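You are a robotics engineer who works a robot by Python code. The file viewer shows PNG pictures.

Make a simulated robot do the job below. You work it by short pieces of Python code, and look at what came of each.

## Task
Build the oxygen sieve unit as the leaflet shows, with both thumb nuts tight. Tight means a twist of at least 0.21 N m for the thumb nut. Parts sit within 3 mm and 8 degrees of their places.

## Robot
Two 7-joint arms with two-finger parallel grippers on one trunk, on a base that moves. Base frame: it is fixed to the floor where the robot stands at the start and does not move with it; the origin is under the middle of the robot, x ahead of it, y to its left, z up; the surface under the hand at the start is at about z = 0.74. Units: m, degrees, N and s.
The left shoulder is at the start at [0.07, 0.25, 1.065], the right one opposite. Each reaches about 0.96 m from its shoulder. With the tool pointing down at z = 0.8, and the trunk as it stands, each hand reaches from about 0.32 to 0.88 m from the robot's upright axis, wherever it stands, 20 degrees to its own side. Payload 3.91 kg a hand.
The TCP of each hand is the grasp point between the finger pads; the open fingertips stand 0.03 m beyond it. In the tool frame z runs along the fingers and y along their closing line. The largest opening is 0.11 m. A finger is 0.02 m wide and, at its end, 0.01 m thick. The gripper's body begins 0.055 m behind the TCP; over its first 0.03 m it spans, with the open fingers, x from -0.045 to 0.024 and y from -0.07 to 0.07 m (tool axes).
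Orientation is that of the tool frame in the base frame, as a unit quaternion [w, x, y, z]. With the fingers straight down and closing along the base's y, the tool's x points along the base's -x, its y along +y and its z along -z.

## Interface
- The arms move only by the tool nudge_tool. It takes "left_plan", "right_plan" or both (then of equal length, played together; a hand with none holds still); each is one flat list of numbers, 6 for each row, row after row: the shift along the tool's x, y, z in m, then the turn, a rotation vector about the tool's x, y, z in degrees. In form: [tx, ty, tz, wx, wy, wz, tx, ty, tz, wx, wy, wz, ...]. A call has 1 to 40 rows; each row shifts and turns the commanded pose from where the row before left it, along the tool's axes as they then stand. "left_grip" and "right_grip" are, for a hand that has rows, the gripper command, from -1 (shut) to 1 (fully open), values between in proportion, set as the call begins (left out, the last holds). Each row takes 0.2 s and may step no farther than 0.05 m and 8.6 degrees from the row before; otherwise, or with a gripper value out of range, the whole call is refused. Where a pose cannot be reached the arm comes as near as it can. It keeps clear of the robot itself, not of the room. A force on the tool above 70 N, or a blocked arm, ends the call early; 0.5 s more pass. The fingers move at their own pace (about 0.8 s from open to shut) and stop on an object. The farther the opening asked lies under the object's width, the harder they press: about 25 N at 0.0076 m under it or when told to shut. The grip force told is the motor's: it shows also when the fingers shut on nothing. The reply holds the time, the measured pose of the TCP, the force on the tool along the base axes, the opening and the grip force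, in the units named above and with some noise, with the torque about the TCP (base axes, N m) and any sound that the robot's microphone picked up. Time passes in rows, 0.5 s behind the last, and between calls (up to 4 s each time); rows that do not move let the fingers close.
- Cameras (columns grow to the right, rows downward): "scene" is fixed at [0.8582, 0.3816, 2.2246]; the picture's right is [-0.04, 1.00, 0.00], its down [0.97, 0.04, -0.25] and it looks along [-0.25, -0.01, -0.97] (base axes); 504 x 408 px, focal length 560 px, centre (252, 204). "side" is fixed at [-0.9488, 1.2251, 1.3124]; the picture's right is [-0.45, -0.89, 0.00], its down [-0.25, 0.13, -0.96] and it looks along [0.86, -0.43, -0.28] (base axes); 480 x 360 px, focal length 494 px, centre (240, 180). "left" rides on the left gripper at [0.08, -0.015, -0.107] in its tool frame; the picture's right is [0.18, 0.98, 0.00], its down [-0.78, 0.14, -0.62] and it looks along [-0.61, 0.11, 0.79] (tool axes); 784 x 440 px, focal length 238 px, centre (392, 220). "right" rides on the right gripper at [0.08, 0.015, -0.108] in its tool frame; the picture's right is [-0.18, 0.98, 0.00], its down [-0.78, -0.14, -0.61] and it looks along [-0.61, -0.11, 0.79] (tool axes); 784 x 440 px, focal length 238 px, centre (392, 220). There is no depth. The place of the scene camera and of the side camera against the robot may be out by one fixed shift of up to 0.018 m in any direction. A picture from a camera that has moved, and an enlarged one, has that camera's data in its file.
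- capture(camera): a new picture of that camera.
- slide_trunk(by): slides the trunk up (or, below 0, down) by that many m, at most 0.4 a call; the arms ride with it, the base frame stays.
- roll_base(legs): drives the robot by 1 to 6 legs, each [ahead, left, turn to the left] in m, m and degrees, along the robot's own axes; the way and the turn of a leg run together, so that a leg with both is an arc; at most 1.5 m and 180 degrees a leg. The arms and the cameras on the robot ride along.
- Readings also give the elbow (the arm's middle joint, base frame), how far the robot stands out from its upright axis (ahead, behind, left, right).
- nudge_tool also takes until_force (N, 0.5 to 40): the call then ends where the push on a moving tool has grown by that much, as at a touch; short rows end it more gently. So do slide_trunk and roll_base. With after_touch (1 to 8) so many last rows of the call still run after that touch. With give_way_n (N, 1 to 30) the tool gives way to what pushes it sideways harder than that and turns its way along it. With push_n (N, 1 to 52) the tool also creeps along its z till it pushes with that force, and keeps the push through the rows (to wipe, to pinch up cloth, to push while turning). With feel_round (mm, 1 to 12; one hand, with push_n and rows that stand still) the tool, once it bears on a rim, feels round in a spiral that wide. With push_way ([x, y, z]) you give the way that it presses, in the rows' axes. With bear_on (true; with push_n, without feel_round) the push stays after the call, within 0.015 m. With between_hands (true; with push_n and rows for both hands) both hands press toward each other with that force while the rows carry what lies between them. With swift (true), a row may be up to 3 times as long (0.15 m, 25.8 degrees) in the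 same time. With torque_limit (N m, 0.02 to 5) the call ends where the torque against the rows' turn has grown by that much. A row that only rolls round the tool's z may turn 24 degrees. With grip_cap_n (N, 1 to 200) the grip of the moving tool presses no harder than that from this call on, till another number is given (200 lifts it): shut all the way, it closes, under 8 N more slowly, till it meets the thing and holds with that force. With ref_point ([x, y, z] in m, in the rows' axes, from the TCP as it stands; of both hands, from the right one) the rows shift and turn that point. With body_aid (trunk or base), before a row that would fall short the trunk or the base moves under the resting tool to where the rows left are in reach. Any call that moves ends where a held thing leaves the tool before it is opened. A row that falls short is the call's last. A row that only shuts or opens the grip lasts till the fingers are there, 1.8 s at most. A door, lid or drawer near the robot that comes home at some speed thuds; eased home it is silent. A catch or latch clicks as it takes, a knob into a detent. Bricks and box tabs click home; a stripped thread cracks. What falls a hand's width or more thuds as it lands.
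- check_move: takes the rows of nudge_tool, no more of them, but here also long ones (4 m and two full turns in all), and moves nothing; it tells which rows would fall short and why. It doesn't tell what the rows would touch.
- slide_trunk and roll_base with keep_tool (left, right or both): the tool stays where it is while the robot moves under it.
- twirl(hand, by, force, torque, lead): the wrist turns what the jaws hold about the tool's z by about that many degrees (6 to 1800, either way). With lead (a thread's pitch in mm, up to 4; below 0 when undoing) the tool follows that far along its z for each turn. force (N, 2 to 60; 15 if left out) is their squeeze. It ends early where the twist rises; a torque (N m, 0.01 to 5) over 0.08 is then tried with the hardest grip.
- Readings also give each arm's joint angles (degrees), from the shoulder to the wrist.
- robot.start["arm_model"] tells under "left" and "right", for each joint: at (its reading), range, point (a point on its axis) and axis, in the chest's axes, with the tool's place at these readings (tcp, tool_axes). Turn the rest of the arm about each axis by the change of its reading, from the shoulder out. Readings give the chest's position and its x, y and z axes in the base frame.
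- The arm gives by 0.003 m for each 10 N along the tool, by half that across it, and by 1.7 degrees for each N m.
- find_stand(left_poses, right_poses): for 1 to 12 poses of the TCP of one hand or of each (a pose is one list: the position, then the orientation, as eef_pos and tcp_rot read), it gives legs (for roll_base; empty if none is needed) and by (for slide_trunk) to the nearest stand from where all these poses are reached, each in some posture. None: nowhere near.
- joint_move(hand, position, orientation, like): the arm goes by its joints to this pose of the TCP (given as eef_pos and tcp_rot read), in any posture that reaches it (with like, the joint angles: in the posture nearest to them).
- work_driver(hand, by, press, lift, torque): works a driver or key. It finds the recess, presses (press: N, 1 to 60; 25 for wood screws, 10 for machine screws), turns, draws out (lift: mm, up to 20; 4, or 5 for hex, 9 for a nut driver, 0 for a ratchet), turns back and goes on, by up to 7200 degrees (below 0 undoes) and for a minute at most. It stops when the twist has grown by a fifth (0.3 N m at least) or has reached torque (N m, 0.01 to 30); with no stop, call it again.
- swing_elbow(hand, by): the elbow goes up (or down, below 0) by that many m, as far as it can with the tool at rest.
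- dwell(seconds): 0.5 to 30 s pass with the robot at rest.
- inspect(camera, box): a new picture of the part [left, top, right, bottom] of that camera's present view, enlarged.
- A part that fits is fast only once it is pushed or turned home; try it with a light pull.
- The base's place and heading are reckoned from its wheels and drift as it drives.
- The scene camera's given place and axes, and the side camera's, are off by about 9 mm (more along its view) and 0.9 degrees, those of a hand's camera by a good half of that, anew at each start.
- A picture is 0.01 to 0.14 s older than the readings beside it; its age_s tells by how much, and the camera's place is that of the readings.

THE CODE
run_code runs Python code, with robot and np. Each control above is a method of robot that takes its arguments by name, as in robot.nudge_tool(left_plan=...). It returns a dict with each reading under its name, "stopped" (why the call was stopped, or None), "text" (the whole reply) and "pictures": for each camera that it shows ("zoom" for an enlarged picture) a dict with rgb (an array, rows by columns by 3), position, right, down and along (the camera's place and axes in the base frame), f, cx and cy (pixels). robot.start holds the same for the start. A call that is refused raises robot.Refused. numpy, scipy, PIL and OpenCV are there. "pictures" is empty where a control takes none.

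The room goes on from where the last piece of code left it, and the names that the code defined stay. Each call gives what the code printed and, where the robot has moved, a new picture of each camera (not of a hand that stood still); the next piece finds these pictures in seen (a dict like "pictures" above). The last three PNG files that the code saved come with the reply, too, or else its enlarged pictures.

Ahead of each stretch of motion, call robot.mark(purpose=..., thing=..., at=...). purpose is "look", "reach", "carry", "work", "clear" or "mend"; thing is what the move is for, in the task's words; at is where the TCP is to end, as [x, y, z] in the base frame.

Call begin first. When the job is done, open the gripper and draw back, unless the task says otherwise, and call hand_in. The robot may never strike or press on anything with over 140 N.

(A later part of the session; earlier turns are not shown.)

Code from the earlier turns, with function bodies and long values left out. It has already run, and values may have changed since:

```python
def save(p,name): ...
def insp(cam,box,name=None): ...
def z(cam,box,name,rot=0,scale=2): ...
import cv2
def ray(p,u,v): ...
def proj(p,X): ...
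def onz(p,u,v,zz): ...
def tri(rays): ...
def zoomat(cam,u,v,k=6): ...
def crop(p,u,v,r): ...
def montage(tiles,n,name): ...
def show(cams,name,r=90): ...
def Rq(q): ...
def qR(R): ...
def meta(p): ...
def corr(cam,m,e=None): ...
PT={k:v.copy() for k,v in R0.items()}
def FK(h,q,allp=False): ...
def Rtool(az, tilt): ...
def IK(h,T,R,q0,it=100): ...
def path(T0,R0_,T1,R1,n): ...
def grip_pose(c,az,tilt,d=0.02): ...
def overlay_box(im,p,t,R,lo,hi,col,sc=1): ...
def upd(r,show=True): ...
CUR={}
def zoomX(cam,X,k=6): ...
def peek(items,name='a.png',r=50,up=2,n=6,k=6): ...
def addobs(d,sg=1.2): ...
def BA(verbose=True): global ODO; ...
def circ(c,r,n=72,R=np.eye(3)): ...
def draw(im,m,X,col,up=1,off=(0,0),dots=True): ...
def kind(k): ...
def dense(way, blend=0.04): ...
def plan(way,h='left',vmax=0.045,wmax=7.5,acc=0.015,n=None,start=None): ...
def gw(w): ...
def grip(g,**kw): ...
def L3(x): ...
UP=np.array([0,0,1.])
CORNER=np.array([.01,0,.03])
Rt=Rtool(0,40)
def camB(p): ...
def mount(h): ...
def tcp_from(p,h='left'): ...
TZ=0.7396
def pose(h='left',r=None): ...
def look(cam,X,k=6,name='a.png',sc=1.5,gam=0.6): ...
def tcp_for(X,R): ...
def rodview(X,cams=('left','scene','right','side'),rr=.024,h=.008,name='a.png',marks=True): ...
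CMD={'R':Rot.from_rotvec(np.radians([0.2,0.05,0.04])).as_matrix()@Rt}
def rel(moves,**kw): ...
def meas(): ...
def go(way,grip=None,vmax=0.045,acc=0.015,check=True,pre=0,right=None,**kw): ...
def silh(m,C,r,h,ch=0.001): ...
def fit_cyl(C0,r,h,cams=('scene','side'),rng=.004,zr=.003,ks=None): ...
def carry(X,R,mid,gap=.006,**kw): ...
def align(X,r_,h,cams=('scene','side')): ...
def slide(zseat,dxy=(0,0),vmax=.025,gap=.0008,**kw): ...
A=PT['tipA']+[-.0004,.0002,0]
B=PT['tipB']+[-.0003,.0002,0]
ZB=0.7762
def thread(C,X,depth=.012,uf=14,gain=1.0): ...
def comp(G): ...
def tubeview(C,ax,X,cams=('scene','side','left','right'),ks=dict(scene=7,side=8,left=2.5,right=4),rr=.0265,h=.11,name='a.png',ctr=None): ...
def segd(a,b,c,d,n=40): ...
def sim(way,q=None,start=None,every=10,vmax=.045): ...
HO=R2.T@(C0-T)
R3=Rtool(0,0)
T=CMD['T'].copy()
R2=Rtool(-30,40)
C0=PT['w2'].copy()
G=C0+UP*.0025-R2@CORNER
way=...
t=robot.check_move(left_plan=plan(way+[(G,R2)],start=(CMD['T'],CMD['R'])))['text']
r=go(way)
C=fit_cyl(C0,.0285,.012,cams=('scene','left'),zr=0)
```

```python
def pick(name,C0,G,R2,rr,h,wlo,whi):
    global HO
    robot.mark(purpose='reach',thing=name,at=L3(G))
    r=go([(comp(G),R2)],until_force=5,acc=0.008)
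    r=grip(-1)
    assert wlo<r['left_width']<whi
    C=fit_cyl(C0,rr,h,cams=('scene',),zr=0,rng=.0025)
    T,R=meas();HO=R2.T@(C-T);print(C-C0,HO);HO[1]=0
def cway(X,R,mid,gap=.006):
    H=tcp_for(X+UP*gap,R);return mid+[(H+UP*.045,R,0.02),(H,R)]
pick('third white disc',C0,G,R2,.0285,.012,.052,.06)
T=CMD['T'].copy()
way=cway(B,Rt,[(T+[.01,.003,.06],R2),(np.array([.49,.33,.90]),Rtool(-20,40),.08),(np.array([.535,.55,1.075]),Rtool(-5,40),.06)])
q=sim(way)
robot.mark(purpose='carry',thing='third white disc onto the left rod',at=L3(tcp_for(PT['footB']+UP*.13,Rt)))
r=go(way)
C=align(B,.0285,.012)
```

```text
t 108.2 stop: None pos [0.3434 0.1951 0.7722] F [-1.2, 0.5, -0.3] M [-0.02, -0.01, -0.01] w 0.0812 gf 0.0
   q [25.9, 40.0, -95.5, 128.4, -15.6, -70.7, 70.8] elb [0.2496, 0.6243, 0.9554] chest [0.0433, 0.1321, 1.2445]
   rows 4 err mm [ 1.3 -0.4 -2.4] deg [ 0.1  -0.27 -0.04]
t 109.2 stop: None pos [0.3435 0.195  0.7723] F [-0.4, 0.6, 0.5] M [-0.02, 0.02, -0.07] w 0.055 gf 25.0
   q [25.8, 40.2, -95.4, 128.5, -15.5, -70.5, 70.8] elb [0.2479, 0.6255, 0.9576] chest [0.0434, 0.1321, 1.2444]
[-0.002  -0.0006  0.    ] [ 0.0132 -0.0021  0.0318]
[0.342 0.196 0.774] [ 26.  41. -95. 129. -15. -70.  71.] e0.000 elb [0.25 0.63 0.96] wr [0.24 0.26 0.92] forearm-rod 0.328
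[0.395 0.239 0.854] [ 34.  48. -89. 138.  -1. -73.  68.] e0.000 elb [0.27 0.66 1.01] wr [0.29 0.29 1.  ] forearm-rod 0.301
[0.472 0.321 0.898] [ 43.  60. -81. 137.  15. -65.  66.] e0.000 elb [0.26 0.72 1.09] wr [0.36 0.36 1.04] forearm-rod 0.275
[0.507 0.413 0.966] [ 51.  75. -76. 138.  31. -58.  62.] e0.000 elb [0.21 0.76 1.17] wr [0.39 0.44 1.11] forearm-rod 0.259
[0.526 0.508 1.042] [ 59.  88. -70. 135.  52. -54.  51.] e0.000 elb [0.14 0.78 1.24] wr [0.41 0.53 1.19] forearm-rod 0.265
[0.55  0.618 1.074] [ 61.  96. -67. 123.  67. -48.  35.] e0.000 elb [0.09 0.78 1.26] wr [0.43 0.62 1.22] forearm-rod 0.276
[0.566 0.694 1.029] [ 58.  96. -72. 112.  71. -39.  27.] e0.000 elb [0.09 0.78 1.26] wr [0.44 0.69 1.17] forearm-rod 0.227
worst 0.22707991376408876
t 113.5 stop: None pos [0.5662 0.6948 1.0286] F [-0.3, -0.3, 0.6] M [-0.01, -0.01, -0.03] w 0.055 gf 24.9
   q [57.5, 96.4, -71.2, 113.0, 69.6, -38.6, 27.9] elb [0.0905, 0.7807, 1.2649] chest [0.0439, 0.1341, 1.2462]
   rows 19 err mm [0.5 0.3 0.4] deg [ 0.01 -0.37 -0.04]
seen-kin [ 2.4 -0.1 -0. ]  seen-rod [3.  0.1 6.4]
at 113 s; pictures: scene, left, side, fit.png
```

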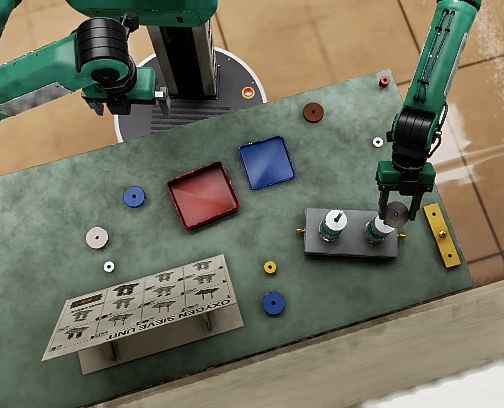

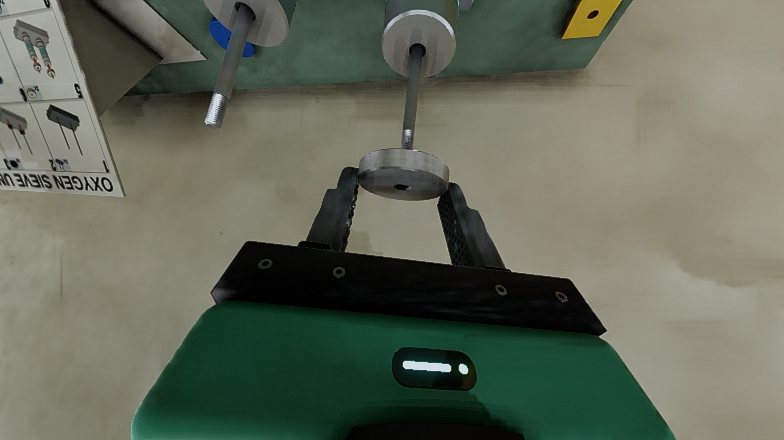

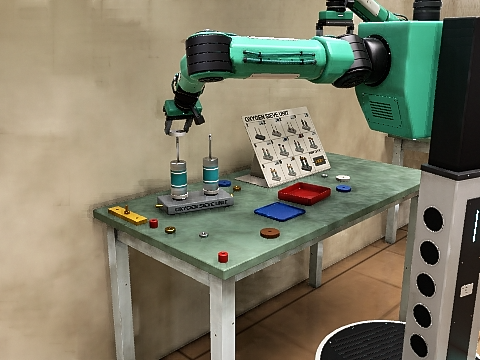

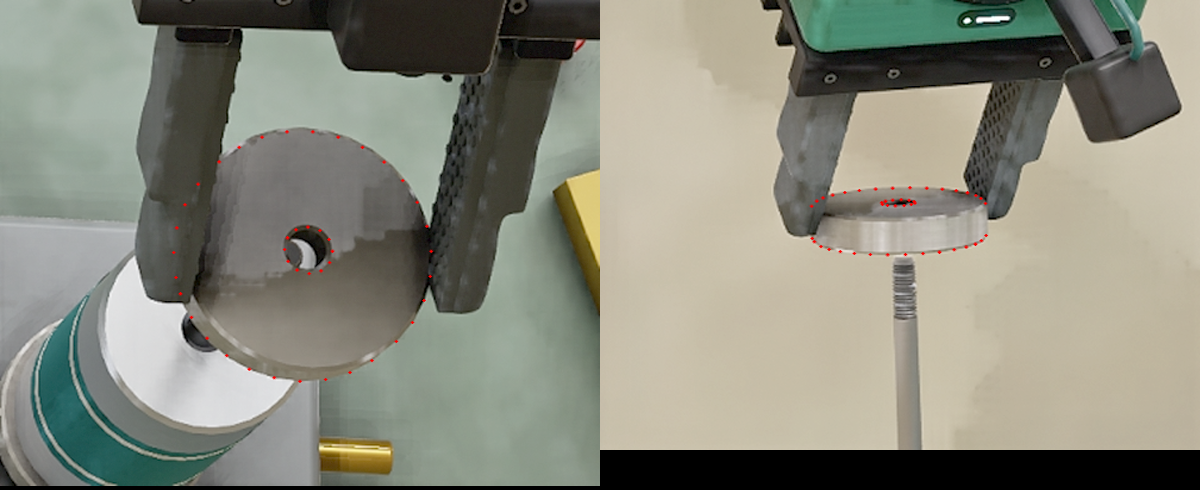

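```python
T,R=meas();HO=Rt.T@(C-T)
r=thread(C,B,depth=.015,gain=.95)
if not r['stopped'] and np.linalg.norm(r['left_contact_force'])<7:
    r=slide(ZB+.130,vmax=.02)
    look('side',PT['footB']+UP*.14,12,'a.png');
```

```text
t 115.1 stop: None pos [0.5635 0.6959 1.0083] F [0.9, -0.6, -1.2] M [-0.04, -0.04, 0.03] w 0.055 gf 25.3
   q [55.9, 96.1, -72.9, 112.8, 66.8, -35.9, 29.9] elb [0.0917, 0.7807, 1.2618] chest [0.0441, 0.1341, 1.2461]
   held bottom - tip [ -0.3   1.1 -14.3]
t 117.0 stop: None pos [0.5635 0.6945 0.9391] F [0.1, 0.2, -0.4] M [0.03, -0.03, -0.02] w 0.055 gf 25.2
   q [51.1, 92.3, -77.2, 109.3, 56.2, -28.7, 37.8] elb [0.1142, 0.7825, 1.2476] chest [0.0438, 0.1341, 1.2461]
   rows 7 err mm [0.1 0.5 1. ] deg [ 0.04 -0.32 -0.07]
   held bottom [0.5765 0.6947 0.907 ]
at 117 s; pictures: scene, left, side, a.png
```

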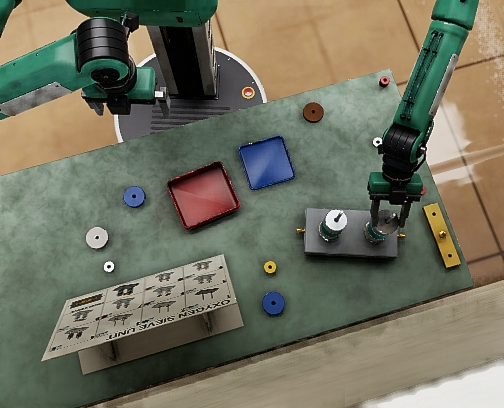

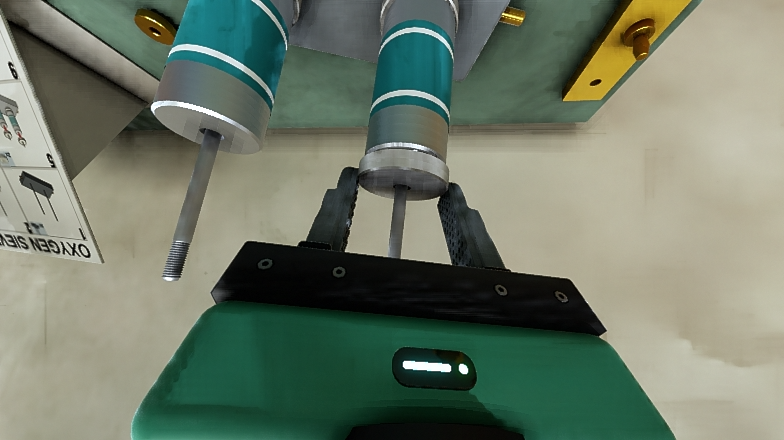

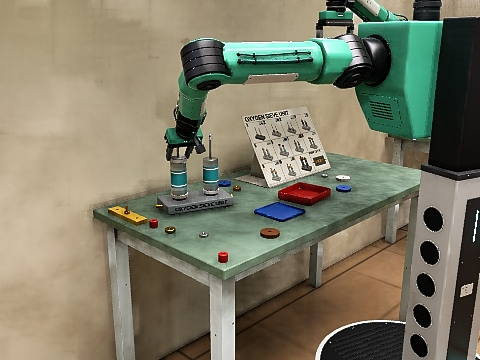

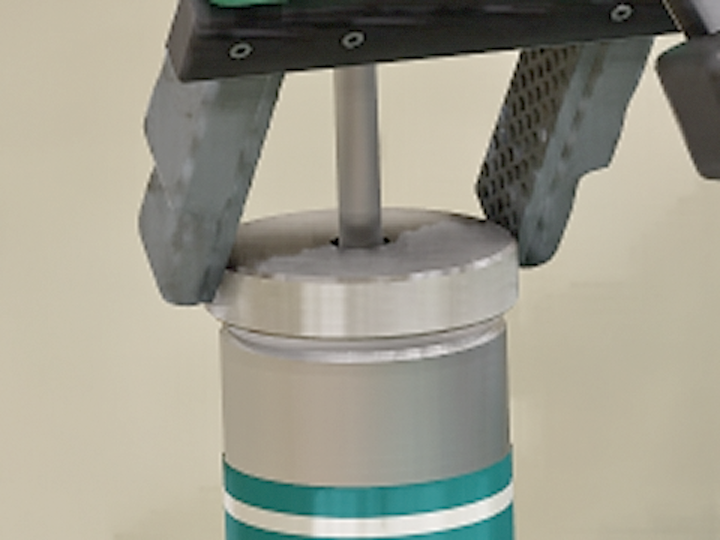

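```python
T=CMD['T'].copy()
R2=Rtool(-35,40);C0=PT['w3'].copy();C0[2]=TZ
G=C0+UP*.0025-R2@CORNER
way=[(T+[-.075,0,.025],Rt),(np.array([.495,.48,.94]),Rtool(-10,38),.06),(G+[-.02,.04,.085],R2,.06),(G+UP*.03,R2)]
q=sim(way+[(G,R2)])
t=robot.check_move(left_plan=plan(way+[(G,R2)],start=(CMD['T'],CMD['R'])))['text'];print(t)
```

```text
[0.563 0.694 0.939] [ 51.  92. -77. 109.  57. -29.  37.] e0.000 elb [0.12 0.78 1.25] wr [0.44 0.69 1.08] forearm-rod 0.165
[0.49  0.629 0.957] [ 52.  99. -82. 125.  43. -31.  51.] e0.000 elb [0.08 0.78 1.28] wr [0.37 0.64 1.1 ] forearm-rod 0.240
[0.497 0.484 0.94 ] [ 53.  84. -82. 134.  31. -49.  62.] e0.000 elb [0.16 0.78 1.21] wr [0.38 0.5  1.09] forearm-rod 0.229
[0.52  0.343 0.915] [ 53.  61. -84. 132.  24. -63.  66.] e0.000 elb [0.28 0.72 1.12] wr [0.41 0.38 1.06] forearm-rod 0.244
[0.546 0.202 0.89 ] [ 54.  39. -86. 122.  21. -69.  64.] e0.000 elb [0.37 0.62 1.06] wr [0.44 0.25 1.04] forearm-rod 0.201
[0.572 0.058 0.863] [ 55.  19. -88. 105.  22. -67.  61.] e0.000 elb [0.43 0.49 1.03] wr [0.47 0.12 1.01] forearm-rod 0.175
[ 0.599 -0.023  0.772] [ 51.   6. -91.  81.  18. -55.  58.] e0.000 elb [0.42 0.4  0.99] wr [0.5  0.05 0.92] forearm-rod 0.235
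worst 0.16503726851983067
every row is in reach
at 117 s; pictures: scene, side
```

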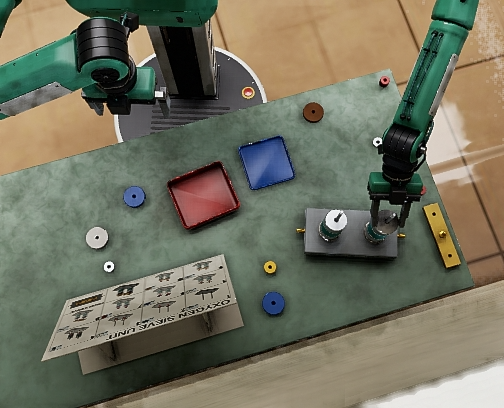

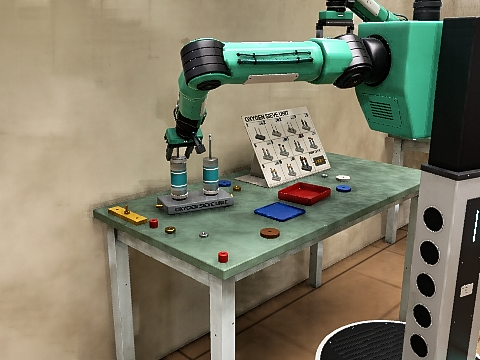

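```python
robot.mark(purpose='clear',thing='white disc on the left canister',at=L3(T+[-.075,0,.025]))
r=grip(gw(.081))
robot.mark(purpose='reach',thing='fourth white disc',at=L3(G))
r=go(way)
def checkpart(C0,rr,h,name='a.png',cams=('scene','left')):
    tiles=[];CUR.clear()
    for cam in cams:
        o=zoomX(cam,C0+UP*h/2,{'left':4,'scene':8,'side':8,'right':6}[cam])
        if o is None: continue
        zp=o[0];m=corr(cam,meta(zp));sc=600/zp['rgb'].shape[1]
        im=cv2.resize(zp['rgb'].astype(np.uint8),None,fx=sc,fy=sc,interpolation=cv2.INTER_CUBIC);im=(255*(im/255.)**.6).astype(np.uint8)
        D,n=silh(m,C0,rr,h);draw(im,m,(C0+D)[::3],(255,0,0),sc);draw(im,m,circ(C0+UP*h,.0055,12),(255,0,0),sc)
        t=np.zeros((490,600,3),np.uint8);t[:min(490,im.shape[0])]=im[:490];tiles.append(t)
    montage(tiles,len(tiles),name)
checkpart(C0,.0285,.012)
```

```text
t 117.5 stop: None pos [0.5644 0.6951 0.941 ] F [-0.1, -0.1, 0.8] M [0.02, 0.0, 0.01] w 0.081 gf 0.1
   q [51.2, 92.3, -77.2, 109.3, 56.5, -28.7, 37.5] elb [0.1142, 0.7825, 1.2476] chest [0.044, 0.1341, 1.2461]
t 122.9 stop: None pos [ 0.6033 -0.0212  0.8006] F [-0.3, -0.9, 0.5] M [0.01, 0.01, 0.03] w 0.081 gf 0.1
   q [53.4, 6.6, -90.9, 85.9, 19.5, -58.1, 58.8] elb [0.4308, 0.4073, 1.0066] chest [0.0453, 0.1308, 1.244]
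   rows 21 err mm [ 3.4  2.1 -0.5] deg [ 0.18 -0.52  0.1 ]
at 123 s; pictures: scene, left, side, a.png
```

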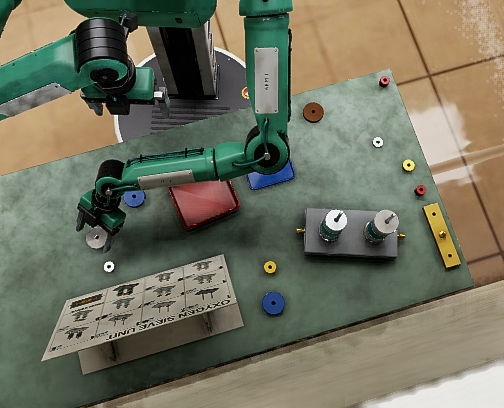

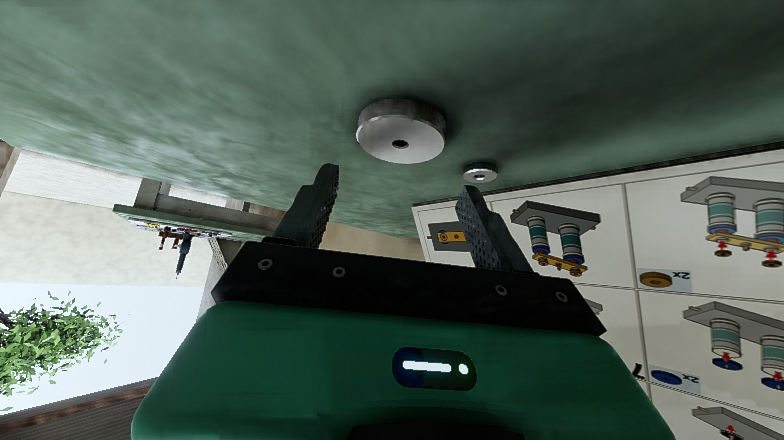

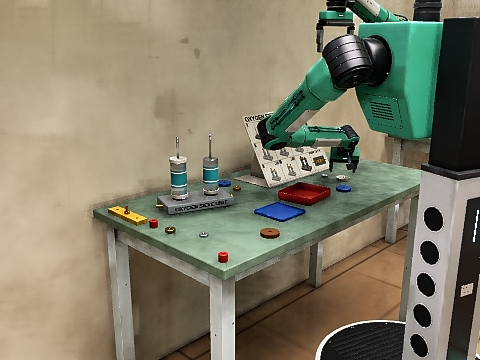

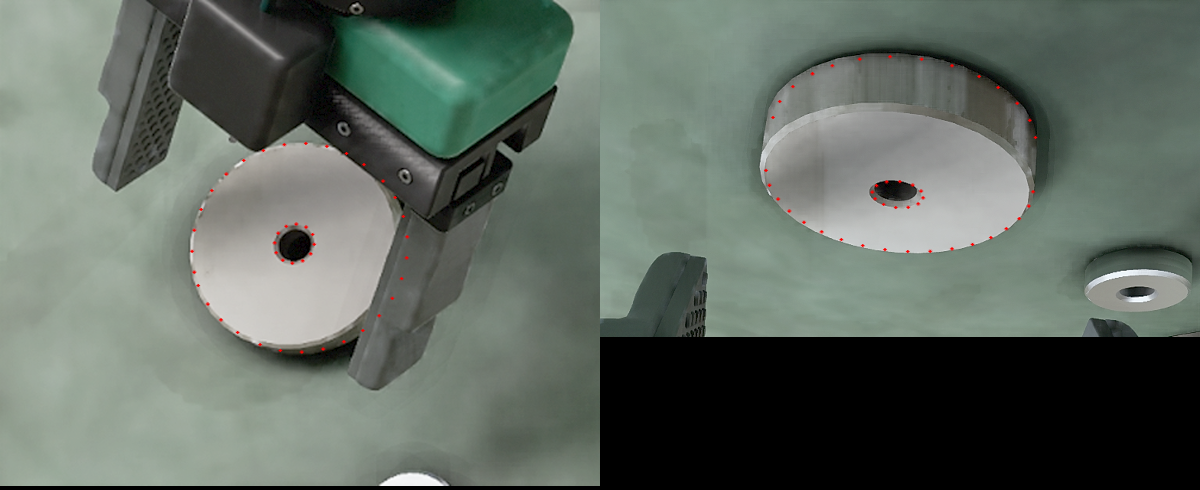

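```python
def pick(name,C0,G,R2,rr,h,wlo,whi):
    global HO
    robot.mark(purpose='reach',thing=name,at=L3(G))
    r=go([(comp(G),R2)],until_force=5,acc=0.008)
    r=grip(-1)
    assert wlo<r['left_width']<whi
    T,R=meas();HO=R2.T@(C0-T);print('HO',HO);HO[1]=0
pick('fourth white disc',C0,G,R2,.0285,.012,.052,.06)
T=CMD['T'].copy()
way=cway(A,Rt,[(T+[-.003,.01,.06],R2),(np.array([.565,.30,.97]),Rtool(-17,40),.08),(np.array([.56,.47,1.075]),Rtool(-5,40),.06)])
q=sim(way,every=20)
robot.mark(purpose='carry',thing='fourth white disc onto the right rod',at=L3(tcp_for(PT['footA']+UP*.13,Rt)))
r=go(way)
C=align(A,.0285,.012)
```

```text
t 124.7 stop: None pos [ 0.5978 -0.024   0.772 ] F [-0.1, 0.2, -0.5] M [0.03, -0.02, 0.01] w 0.081 gf 0.0
   q [51.2, 5.7, -92.3, 82.7, 16.9, -55.4, 60.0] elb [0.4221, 0.4015, 0.9921] chest [0.0446, 0.1311, 1.2442]
   rows 4 err mm [ 0.5  1.  -0.1] deg [ 0.16 -0.58 -0.  ]
t 125.9 stop: None pos [ 0.5982 -0.024   0.772 ] F [0.0, -0.3, -0.7] M [-0.02, -0.04, 0.04] w 0.0567 gf 25.2
   q [51.2, 5.7, -92.2, 82.6, 17.2, -55.4, 59.8] elb [0.4221, 0.4015, 0.9921] chest [0.0447, 0.1311, 1.2442]
HO [0.0106 0.0017 0.0326]
[ 0.597 -0.024  0.772] [ 51.   6. -92.  82.  18. -55.  60.] e0.000 elb [0.42 0.4  0.99] wr [0.5  0.05 0.92] forearm-rod 0.233
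[0.578 0.16  0.909] [ 58.  32. -85. 117.  25. -71.  64.] e0.000 elb [0.41 0.58 1.06] wr [0.47 0.21 1.05] forearm-rod 0.180
[0.562 0.385 1.023] [ 64.  66. -76. 134.  42. -68.  62.] e0.000 elb [0.27 0.74 1.17] wr [0.44 0.41 1.17] forearm-rod 0.264
[0.561 0.578 1.028] [ 63.  89. -76. 125.  53. -50.  50.] e0.000 elb [0.13 0.78 1.24] wr [0.44 0.58 1.17] forearm-rod 0.228
worst 0.16753219593293733
t 131.1 stop: None pos [0.5601 0.5773 1.0292] F [0.4, -0.1, 0.1] M [0.02, 0.0, 0.05] w 0.0567 gf 24.4
   q [59.6, 89.2, -71.8, 126.5, 51.4, -51.1, 51.1] elb [0.133, 0.7795, 1.2388] chest [0.0438, 0.1334, 1.2472]
   rows 20 err mm [-0.7 -1.5  1.7] deg [ 0.3  -0.31  0.03]
seen-kin [ 1.  -0.6  1. ]  seen-rod [ 0.4 -1.9  8.7]
at 131 s; pictures: scene, left, side, fit.png
```

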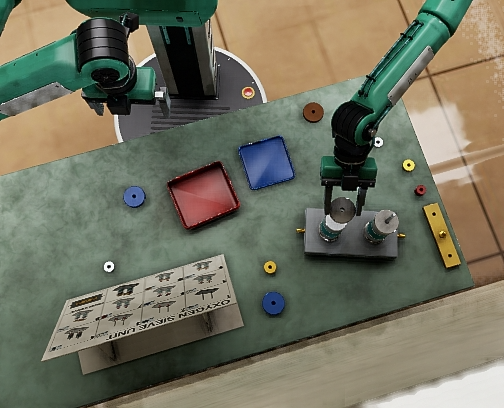

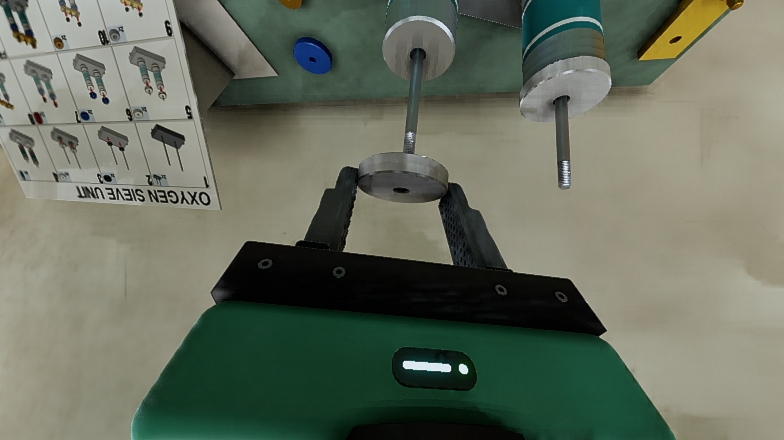

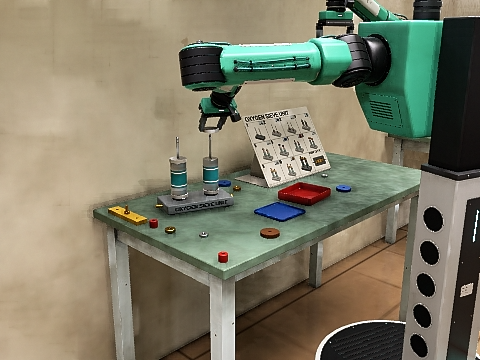

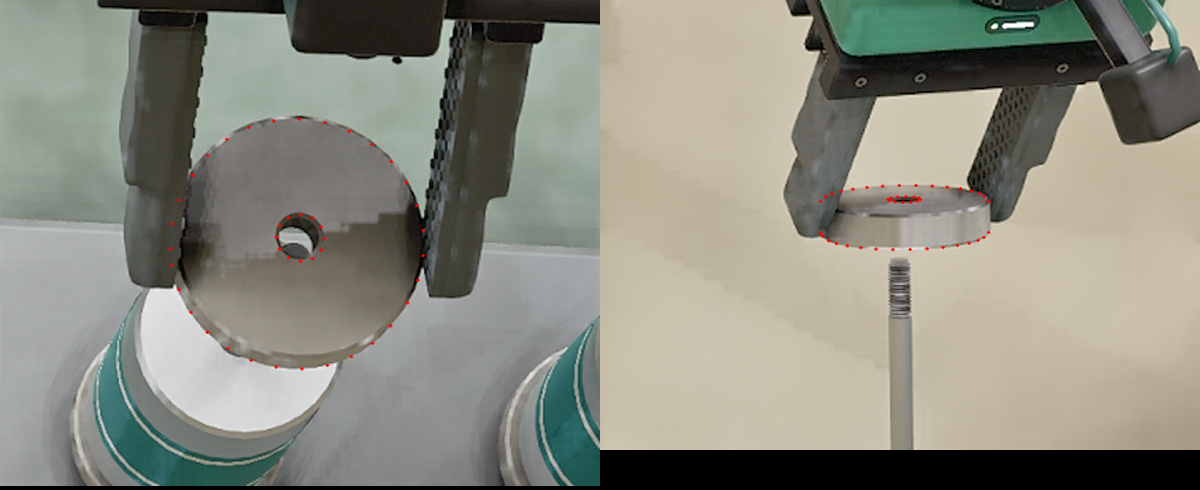

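```python
C=C+[-.0004,-.0002,0]
T,R=meas();HO=Rt.T@(C-T)
r=thread(C,A,depth=.015,gain=.95)
if not r['stopped'] and np.linalg.norm(r['left_contact_force'])<7:
    r=slide(ZB+.129,vmax=.02)
    look('side',PT['footA']+UP*.14,12,'a.png');
```

```text
t 132.6 stop: None pos [0.5604 0.5796 1.0059] F [0.3, 0.5, -0.5] M [0.03, 0.0, -0.03] w 0.0567 gf 25.4
   q [57.2, 88.6, -73.4, 125.3, 47.6, -48.4, 53.1] elb [0.1387, 0.7793, 1.2377] chest [0.0438, 0.1335, 1.2472]
   held bottom - tip [ -0.1   0.8 -15.7]
t 134.3 stop: None pos [0.5605 0.5779 0.9389] F [-0.8, -0.2, -0.1] M [-0.02, 0.0, 0.03] w 0.0567 gf 24.9
   q [50.9, 85.2, -76.8, 121.6, 36.0, -43.0, 60.5] elb [0.1572, 0.7793, 1.2123] chest [0.0438, 0.1335, 1.2472]
   rows 7 err mm [-0.6 -1.4  1.8] deg [ 0.38 -0.31 -0.02]
   held bottom [0.5741 0.578  0.9072]
at 134 s; pictures: scene, left, side, a.png
```

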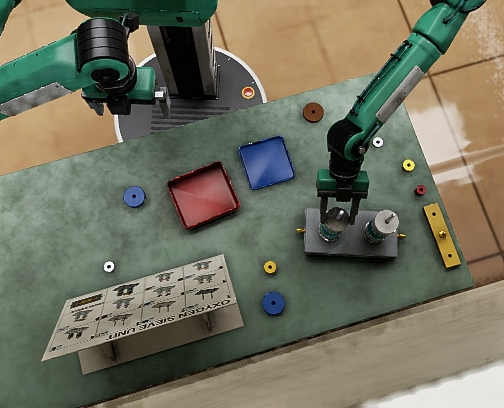

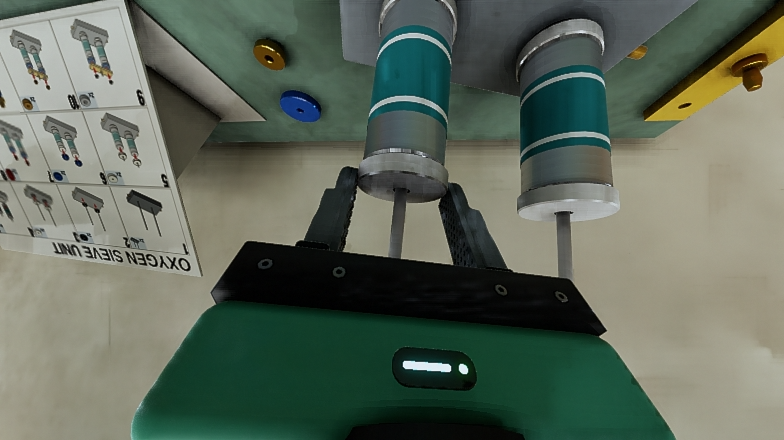

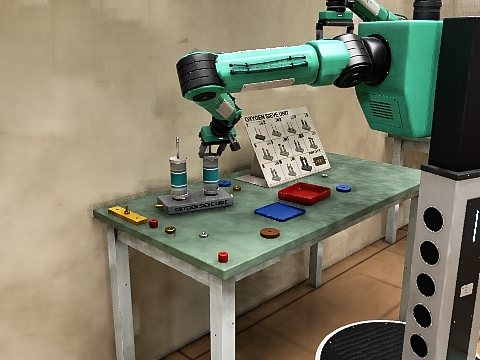

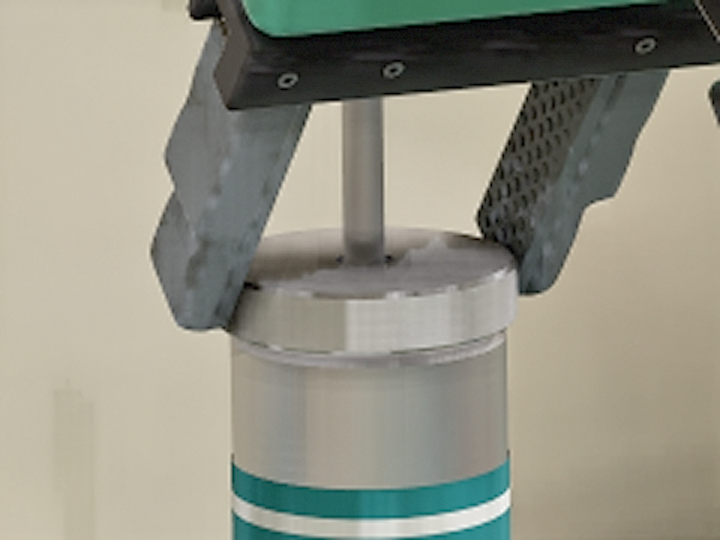

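```python
T=CMD['T'].copy()
C0=PT['blu2'].copy();C0[2]=TZ
for az in(0,10):
    R2=Rtool(az,40);G=C0+UP*.0025-R2@CORNER
    way=[(T+[-.06,0,.025],Rt),(np.array([.52,.43,.95]),Rt,.05),(G+[-.04,-.005,.085],R2,.06),(G+UP*.03,R2)]
    q=sim(way+[(G,R2)])
```

```text
[0.561 0.579 0.937] [ 51.  85. -77. 121.  37. -42.  60.] e0.000 elb [0.16 0.78 1.22] wr [0.44 0.58 1.08] forearm-rod 0.164
[0.506 0.557 0.959] [ 50.  91. -78. 131.  32. -45.  66.] e0.000 elb [0.12 0.78 1.24] wr [0.38 0.56 1.1 ] forearm-rod 0.223
[0.515 0.471 0.953] [ 50.  78. -77. 135.  26. -61.  73.] e0.000 elb [0.19 0.77 1.19] wr [0.39 0.47 1.1 ] forearm-rod 0.237
[0.562 0.431 0.929] [ 52.  67. -78. 128.  25. -65.  73.] e0.000 elb [0.25 0.74 1.14] wr [0.44 0.43 1.07] forearm-rod 0.212
[0.641 0.433 0.891] [ 53.  59. -78. 112.  27. -59.  68.] e0.000 elb [0.29 0.71 1.12] wr [0.52 0.43 1.04] forearm-rod 0.148
[0.719 0.436 0.843] [ 54.  50. -79.  94.  30. -51.  62.] e0.000 elb [0.33 0.68 1.09] wr [0.6  0.44 0.99] forearm-rod 0.095
[0.751 0.44  0.772] [ 51.  43. -80.  80.  28. -42.  61.] e0.000 elb [0.35 0.64 1.06] wr [0.63 0.44 0.92] forearm-rod 0.080
worst 0.07842125086398515
[0.561 0.579 0.937] [ 51.  85. -77. 121.  37. -42.  60.] e0.000 elb [0.16 0.78 1.22] wr [0.44 0.58 1.08] forearm-rod 0.164
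[0.506 0.557 0.959] [ 50.  91. -78. 131.  32. -45.  66.] e0.000 elb [0.12 0.78 1.24] wr [0.38 0.56 1.1 ] forearm-rod 0.223
[0.515 0.471 0.953] [ 50.  78. -77. 135.  26. -61.  73.] e0.000 elb [0.19 0.77 1.19] wr [0.39 0.47 1.1 ] forearm-rod 0.237
[0.563 0.431 0.929] [ 51.  66. -77. 128.  25. -67.  75.] e0.000 elb [0.25 0.74 1.14] wr [0.44 0.43 1.07] forearm-rod 0.214
[0.642 0.432 0.891] [ 53.  57. -77. 112.  25. -64.  74.] e0.000 elb [0.3  0.71 1.11] wr [0.52 0.42 1.04] forearm-rod 0.154
[0.719 0.434 0.843] [ 53.  47. -77.  94.  25. -59.  72.] e0.000 elb [0.34 0.66 1.08] wr [0.6  0.41 0.99] forearm-rod 0.106
[0.751 0.438 0.772] [ 51.  41. -79.  80.  23. -50.  72.] e0.000 elb [0.36 0.63 1.05] wr [0.63 0.42 0.92] forearm-rod 0.093
worst 0.0911889697548056
at 134 s; pictures: none, as the robot has not moved
```

```python
t=robot.check_move(left_plan=plan(way+[(G,R2)],start=(CMD['T'],CMD['R'])))['text'];assert 'every row' in t,t
robot.mark(purpose='clear',thing='white disc on the right canister',at=L3(T+[-.06,0,.025]))
r=grip(gw(.081))
robot.mark(purpose='reach',thing='blue disc',at=L3(G))
r=go(way)
checkpart(C0,.029,.012)
q=sim([(G,R2)],every=60)
```

```text
t 134.9 stop: None pos [0.5605 0.5778 0.9386] F [-0.5, 1.0, -0.4] M [0.04, 0.01, 0.0] w 0.0808 gf 0.0
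   q [50.9, 85.2, -76.8, 121.6, 36.1, -43.0, 60.4] elb [0.1572, 0.7793, 1.2123] chest [0.0438, 0.1335, 1.2472]
t 138.0 stop: None pos [0.7502 0.4398 0.8036] F [0.1, 0.0, 0.1] M [0.01, -0.01, -0.02] w 0.0808 gf 0.2
   q [54.9, 43.4, -81.7, 84.7, 24.9, -52.9, 73.2] elb [0.3603, 0.6439, 1.0718] chest [0.0456, 0.1322, 1.2458]
   rows 13 err mm [-0.5  2.2  2.5] deg [ 0.16 -0.26  0.13]
[0.751 0.438 0.802] [ 55.  43. -82.  84.  25. -52.  73.] e0.000 elb [0.36 0.64 1.07] wr [0.63 0.42 0.95] forearm-rod 0.088
[0.751 0.438 0.772] [ 53.  41. -82.  80.  23. -49.  74.] e0.000 elb [0.36 0.63 1.06] wr [0.63 0.42 0.92] forearm-rod 0.091
worst 0.08796531547104613
at 138 s; pictures: scene, left, side, a.png
```

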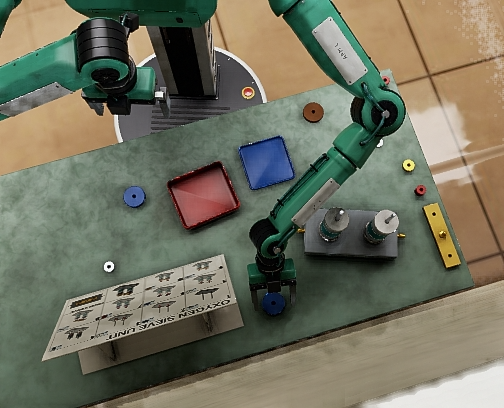

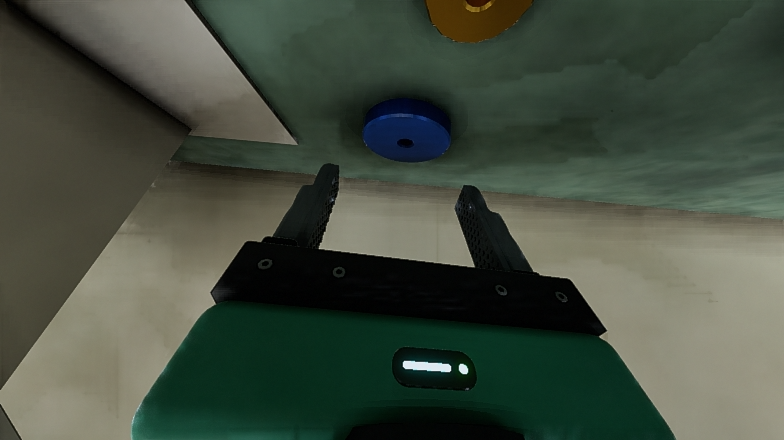

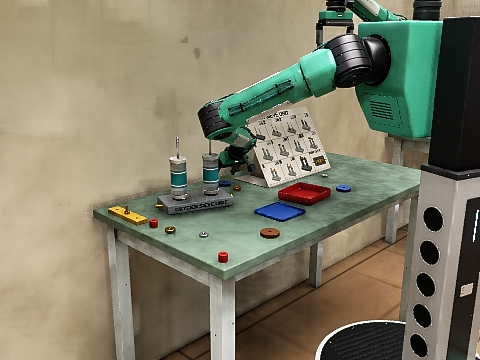

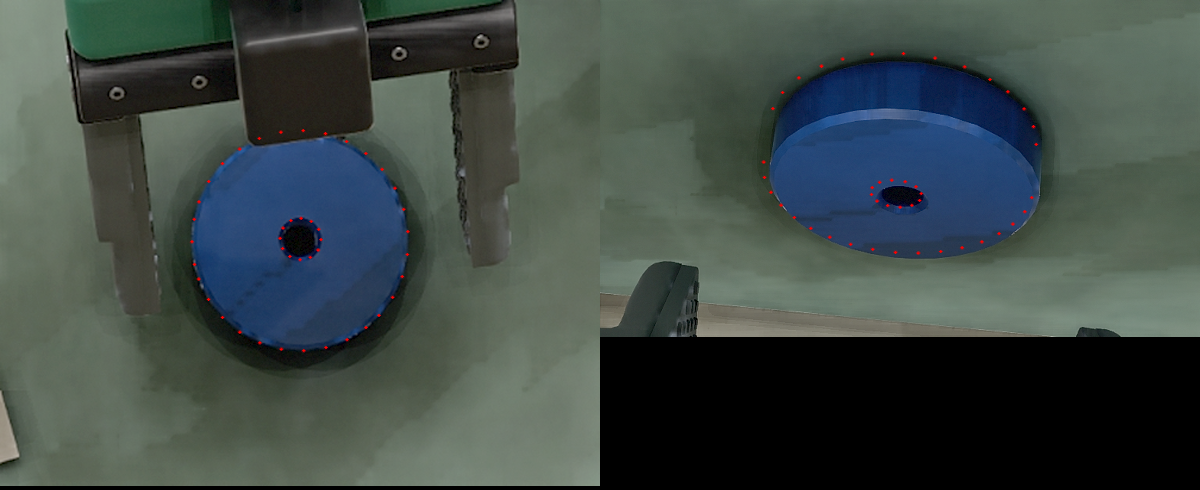

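```python
pick('blue disc',C0,G+[0,.0005,.0007],R2,.029,.012,.053,.061)
T=CMD['T'].copy()
way=cway(A,Rt,[(T+[-.01,-.002,.06],R2),(np.array([.62,.44,.99]),Rtool(5,40),.06),(np.array([.57,.49,1.075]),Rtool(1,40),.05)])
q=sim(way,every=20)
robot.mark(purpose='carry',thing='blue disc onto the right rod',at=L3(tcp_for(PT['footA']+UP*.142,Rt)))
r=go(way)
C=align(A,.029,.012)
```

```text
t 139.7 stop: None pos [0.753  0.4354 0.7697] F [-0.5, -0.1, 0.3] M [0.0, -0.02, -0.02] w 0.0808 gf 0.0
   q [53.4, 41.3, -82.9, 80.6, 22.8, -49.9, 74.8] elb [0.3619, 0.6313, 1.0597] chest [0.0444, 0.1328, 1.2453]
   rows 4 err mm [ 0.9  0.1 -0.1] deg [ 0.14 -0.29 -0.  ]
t 140.8 stop: None pos [0.7529 0.4354 0.7702] F [-1.2, 0.3, 0.7] M [0.02, -0.01, 0.01] w 0.0568 gf 25.0
   q [53.5, 41.3, -82.9, 80.6, 23.2, -49.9, 74.6] elb [0.3619, 0.6313, 1.0597] chest [0.0442, 0.1327, 1.2453]
HO [0.0118 0.0023 0.0311]
[0.752 0.436 0.77 ] [ 53.  41. -83.  80.  23. -49.  74.] e0.000 elb [0.36 0.63 1.06] wr [0.63 0.42 0.92] forearm-rod 0.091
[0.677 0.437 0.916] [ 60.  56. -81. 108.  31. -64.  73.] e0.000 elb [0.32 0.7  1.13] wr [0.56 0.42 1.06] forearm-rod 0.146
[0.586 0.475 1.048] [ 68.  74. -75. 129.  46. -68.  64.] e0.000 elb [0.23 0.76 1.2 ] wr [0.46 0.47 1.19] forearm-rod 0.255
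[0.563 0.578 1.027] [ 65.  89. -78. 125.  53. -50.  50.] e0.000 elb [0.14 0.78 1.24] wr [0.44 0.58 1.17] forearm-rod 0.226
worst 0.09063369437940821
t 144.0 stop: None pos [0.563  0.5765 1.0253] F [-0.3, 0.0, -0.9] M [0.01, -0.04, -0.01] w 0.0568 gf 25.3
   q [62.6, 88.9, -74.9, 126.0, 51.2, -50.9, 51.4] elb [0.1372, 0.7788, 1.2386] chest [0.0432, 0.1345, 1.2437]
   rows 14 err mm [-0.3 -0.8 -1.6] deg [ 0.17 -0.38  0.39]
seen-kin [-0.4 -0.7  0.2]  seen-rod [-0.5 -1.3  4.7]
at 144 s; pictures: scene, left, side, fit.png
```

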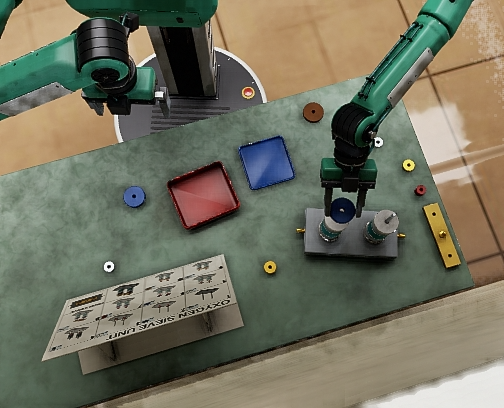

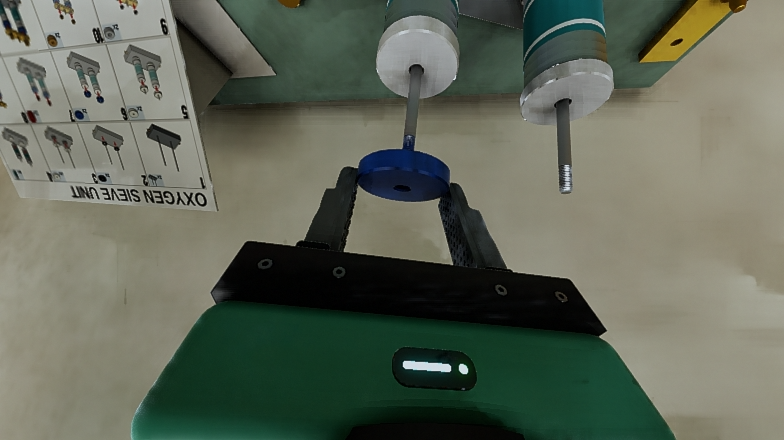

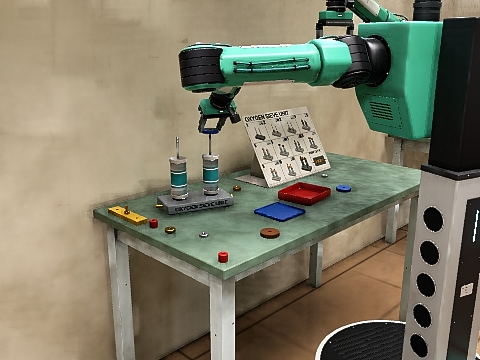

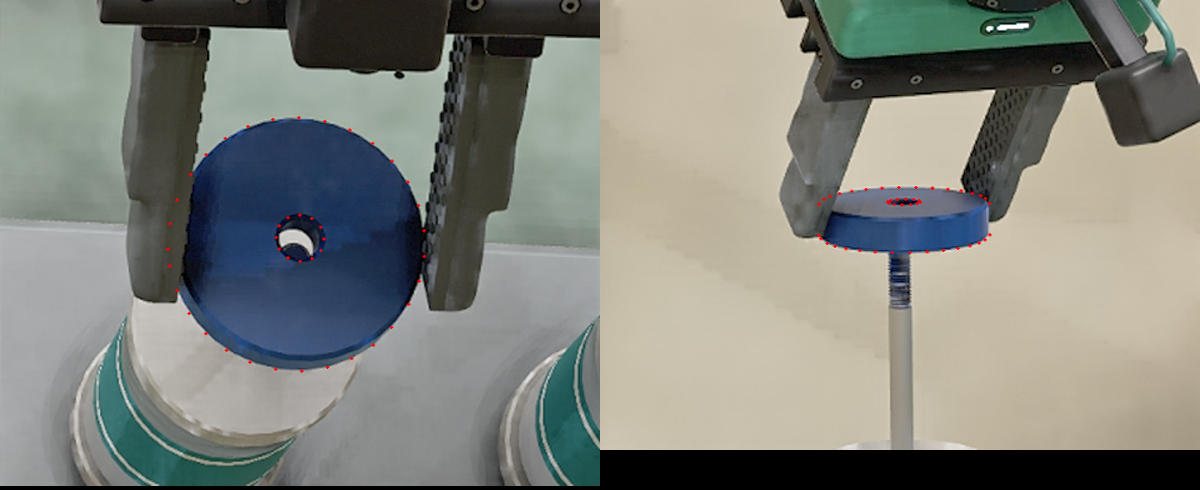

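```python
T,R=meas();HO=Rt.T@(C-T)
r=thread(C,A,depth=.015,gain=.95)
if not r['stopped'] and np.linalg.norm(r['left_contact_force'])<7:
    r=slide(ZB+.1405,vmax=.02)
    look('side',PT['footA']+UP*.15,12,'a.png');
    T=CMD['T'].copy()
    R2=Rtool(-35,40);C0=PT['blu1'].copy();C0[2]=TZ
    G=C0+UP*.0025-R2@CORNER
    way=[(T+[-.07,0,.02],Rt),(np.array([.49,.42,.92]),Rtool(-12,38),.06),(G+[0,.04,.085],R2,.06),(G+UP*.03,R2)]
    q=sim(way+[(G,R2)])
    t=robot.check_move(left_plan=plan(way+[(G,R2)],start=(CMD['T'],CMD['R'])))['text'];print(t)
```

```text
t 145.4 stop: None pos [0.5624 0.5797 1.0078] F [0.8, -0.4, 0.4] M [-0.02, 0.02, 0.01] w 0.0568 gf 24.8
   q [60.7, 88.5, -76.0, 125.2, 48.3, -48.8, 53.0] elb [0.1359, 0.784, 1.2341] chest [0.0432, 0.1344, 1.2437]
   held bottom - tip [ -0.2   1.  -14. ]
t 147.0 stop: None pos [0.5628 0.5795 0.9482] F [1.0, 1.4, 1.5] M [0.0, -0.01, 0.02] w 0.0568 gf 25.4
   q [55.1, 85.7, -79.1, 122.1, 38.1, -43.8, 59.6] elb [0.1547, 0.7824, 1.2218] chest [0.0431, 0.1344, 1.2438]
   rows 6 err mm [ 0.1  0.5 -0.6] deg [-0.04 -0.54  0.25]
   held bottom [0.5746 0.5792 0.9171]
[0.563 0.579 0.949] [ 55.  85. -79. 121.  40. -44.  58.] e0.000 elb [0.15 0.78 1.22] wr [0.44 0.58 1.09] forearm-rod 0.169
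[0.493 0.544 0.958] [ 53.  92. -81. 134.  32. -45.  65.] e0.000 elb [0.12 0.78 1.24] wr [0.37 0.55 1.1 ] forearm-rod 0.234
[0.49  0.439 0.927] [ 51.  77. -83. 137.  25. -55.  68.] e0.000 elb [0.2  0.77 1.18] wr [0.37 0.46 1.08] forearm-rod 0.247
[0.488 0.332 0.902] [ 50.  61. -85. 136.  19. -65.  68.] e0.000 elb [0.27 0.72 1.11] wr [0.38 0.37 1.05] forearm-rod 0.262
[0.486 0.225 0.881] [ 49.  44. -88. 130.  15. -70.  67.] e0.000 elb [0.34 0.65 1.05] wr [0.38 0.28 1.03] forearm-rod 0.232
[0.484 0.114 0.852] [ 49.  28. -91. 120.  13. -71.  64.] e0.000 elb [0.38 0.55 1.01] wr [0.38 0.18 1.  ] forearm-rod 0.193
[0.484 0.065 0.772] [ 44.  20. -94. 107.   6. -64.  66.] e0.000 elb [0.37 0.5  0.97] wr [0.38 0.14 0.92] forearm-rod 0.215
worst 0.16871390101271316
every row is in reach
at 147 s; pictures: scene, left, side, a.png
```

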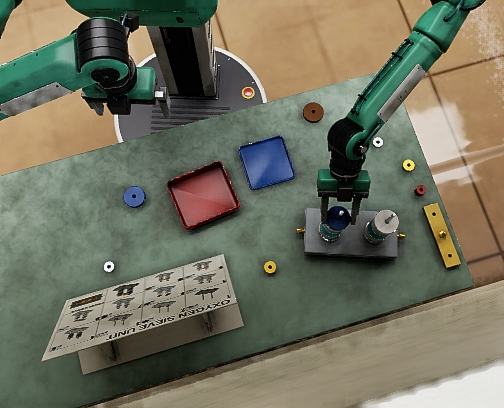

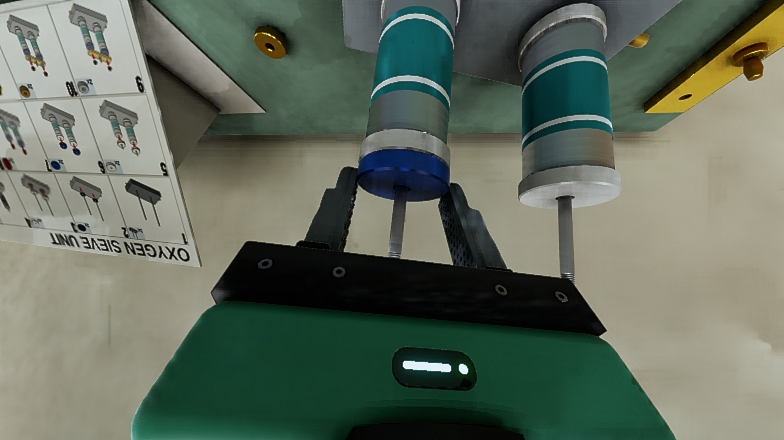

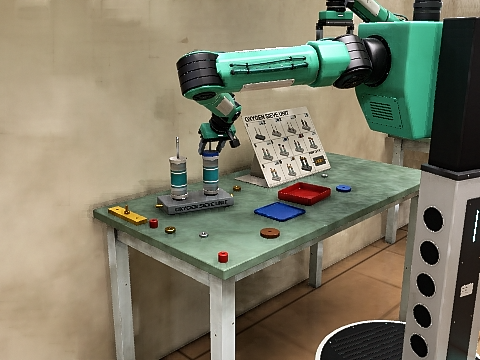

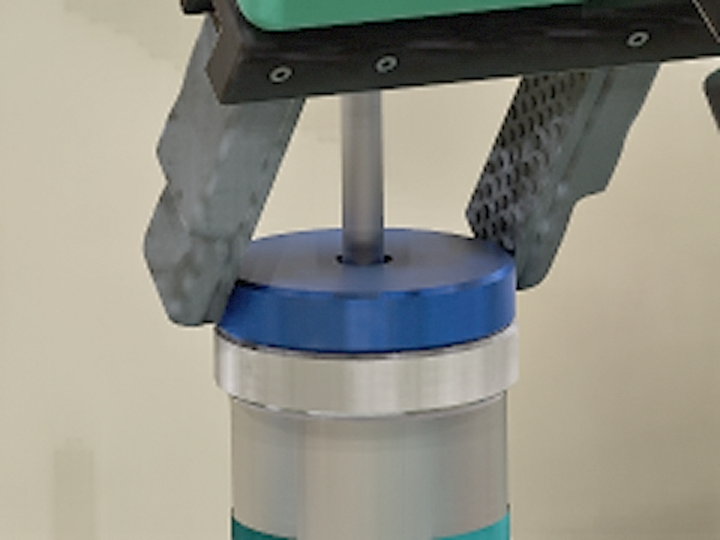

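```python
robot.mark(purpose='clear',thing='blue disc on the right stack',at=L3(T+[-.07,0,.02]))
r=grip(gw(.081))
robot.mark(purpose='reach',thing='second blue disc',at=L3(G))
r=go(way)
checkpart(C0,.029,.012)
peek([('scene','tipA'),('scene','tipB'),('side','tipA'),('side','tipB')],name='b.png')
```

```text
t 147.6 stop: None pos [0.5623 0.5798 0.9463] F [0.1, -0.7, -0.1] M [0.01, 0.03, 0.02] w 0.0815 gf 0.0
   q [55.0, 85.7, -79.2, 121.9, 38.2, -43.6, 59.5] elb [0.1547, 0.7824, 1.2218] chest [0.0433, 0.1346, 1.2437]
t 152.0 stop: None pos [0.4862 0.0646 0.7993] F [-0.1, -0.6, -0.2] M [-0.02, 0.0, 0.03] w 0.0815 gf 0.0
   q [47.5, 20.3, -95.6, 110.1, 8.5, -67.5, 67.5] elb [0.3877, 0.5011, 0.9852] chest [0.0442, 0.133, 1.2446]
   rows 17 err mm [ 2.5 -0.4 -1.6] deg [ 0.1  -0.31  0.3 ]
at 152 s; pictures: scene, left, side, a.png, b.png
```

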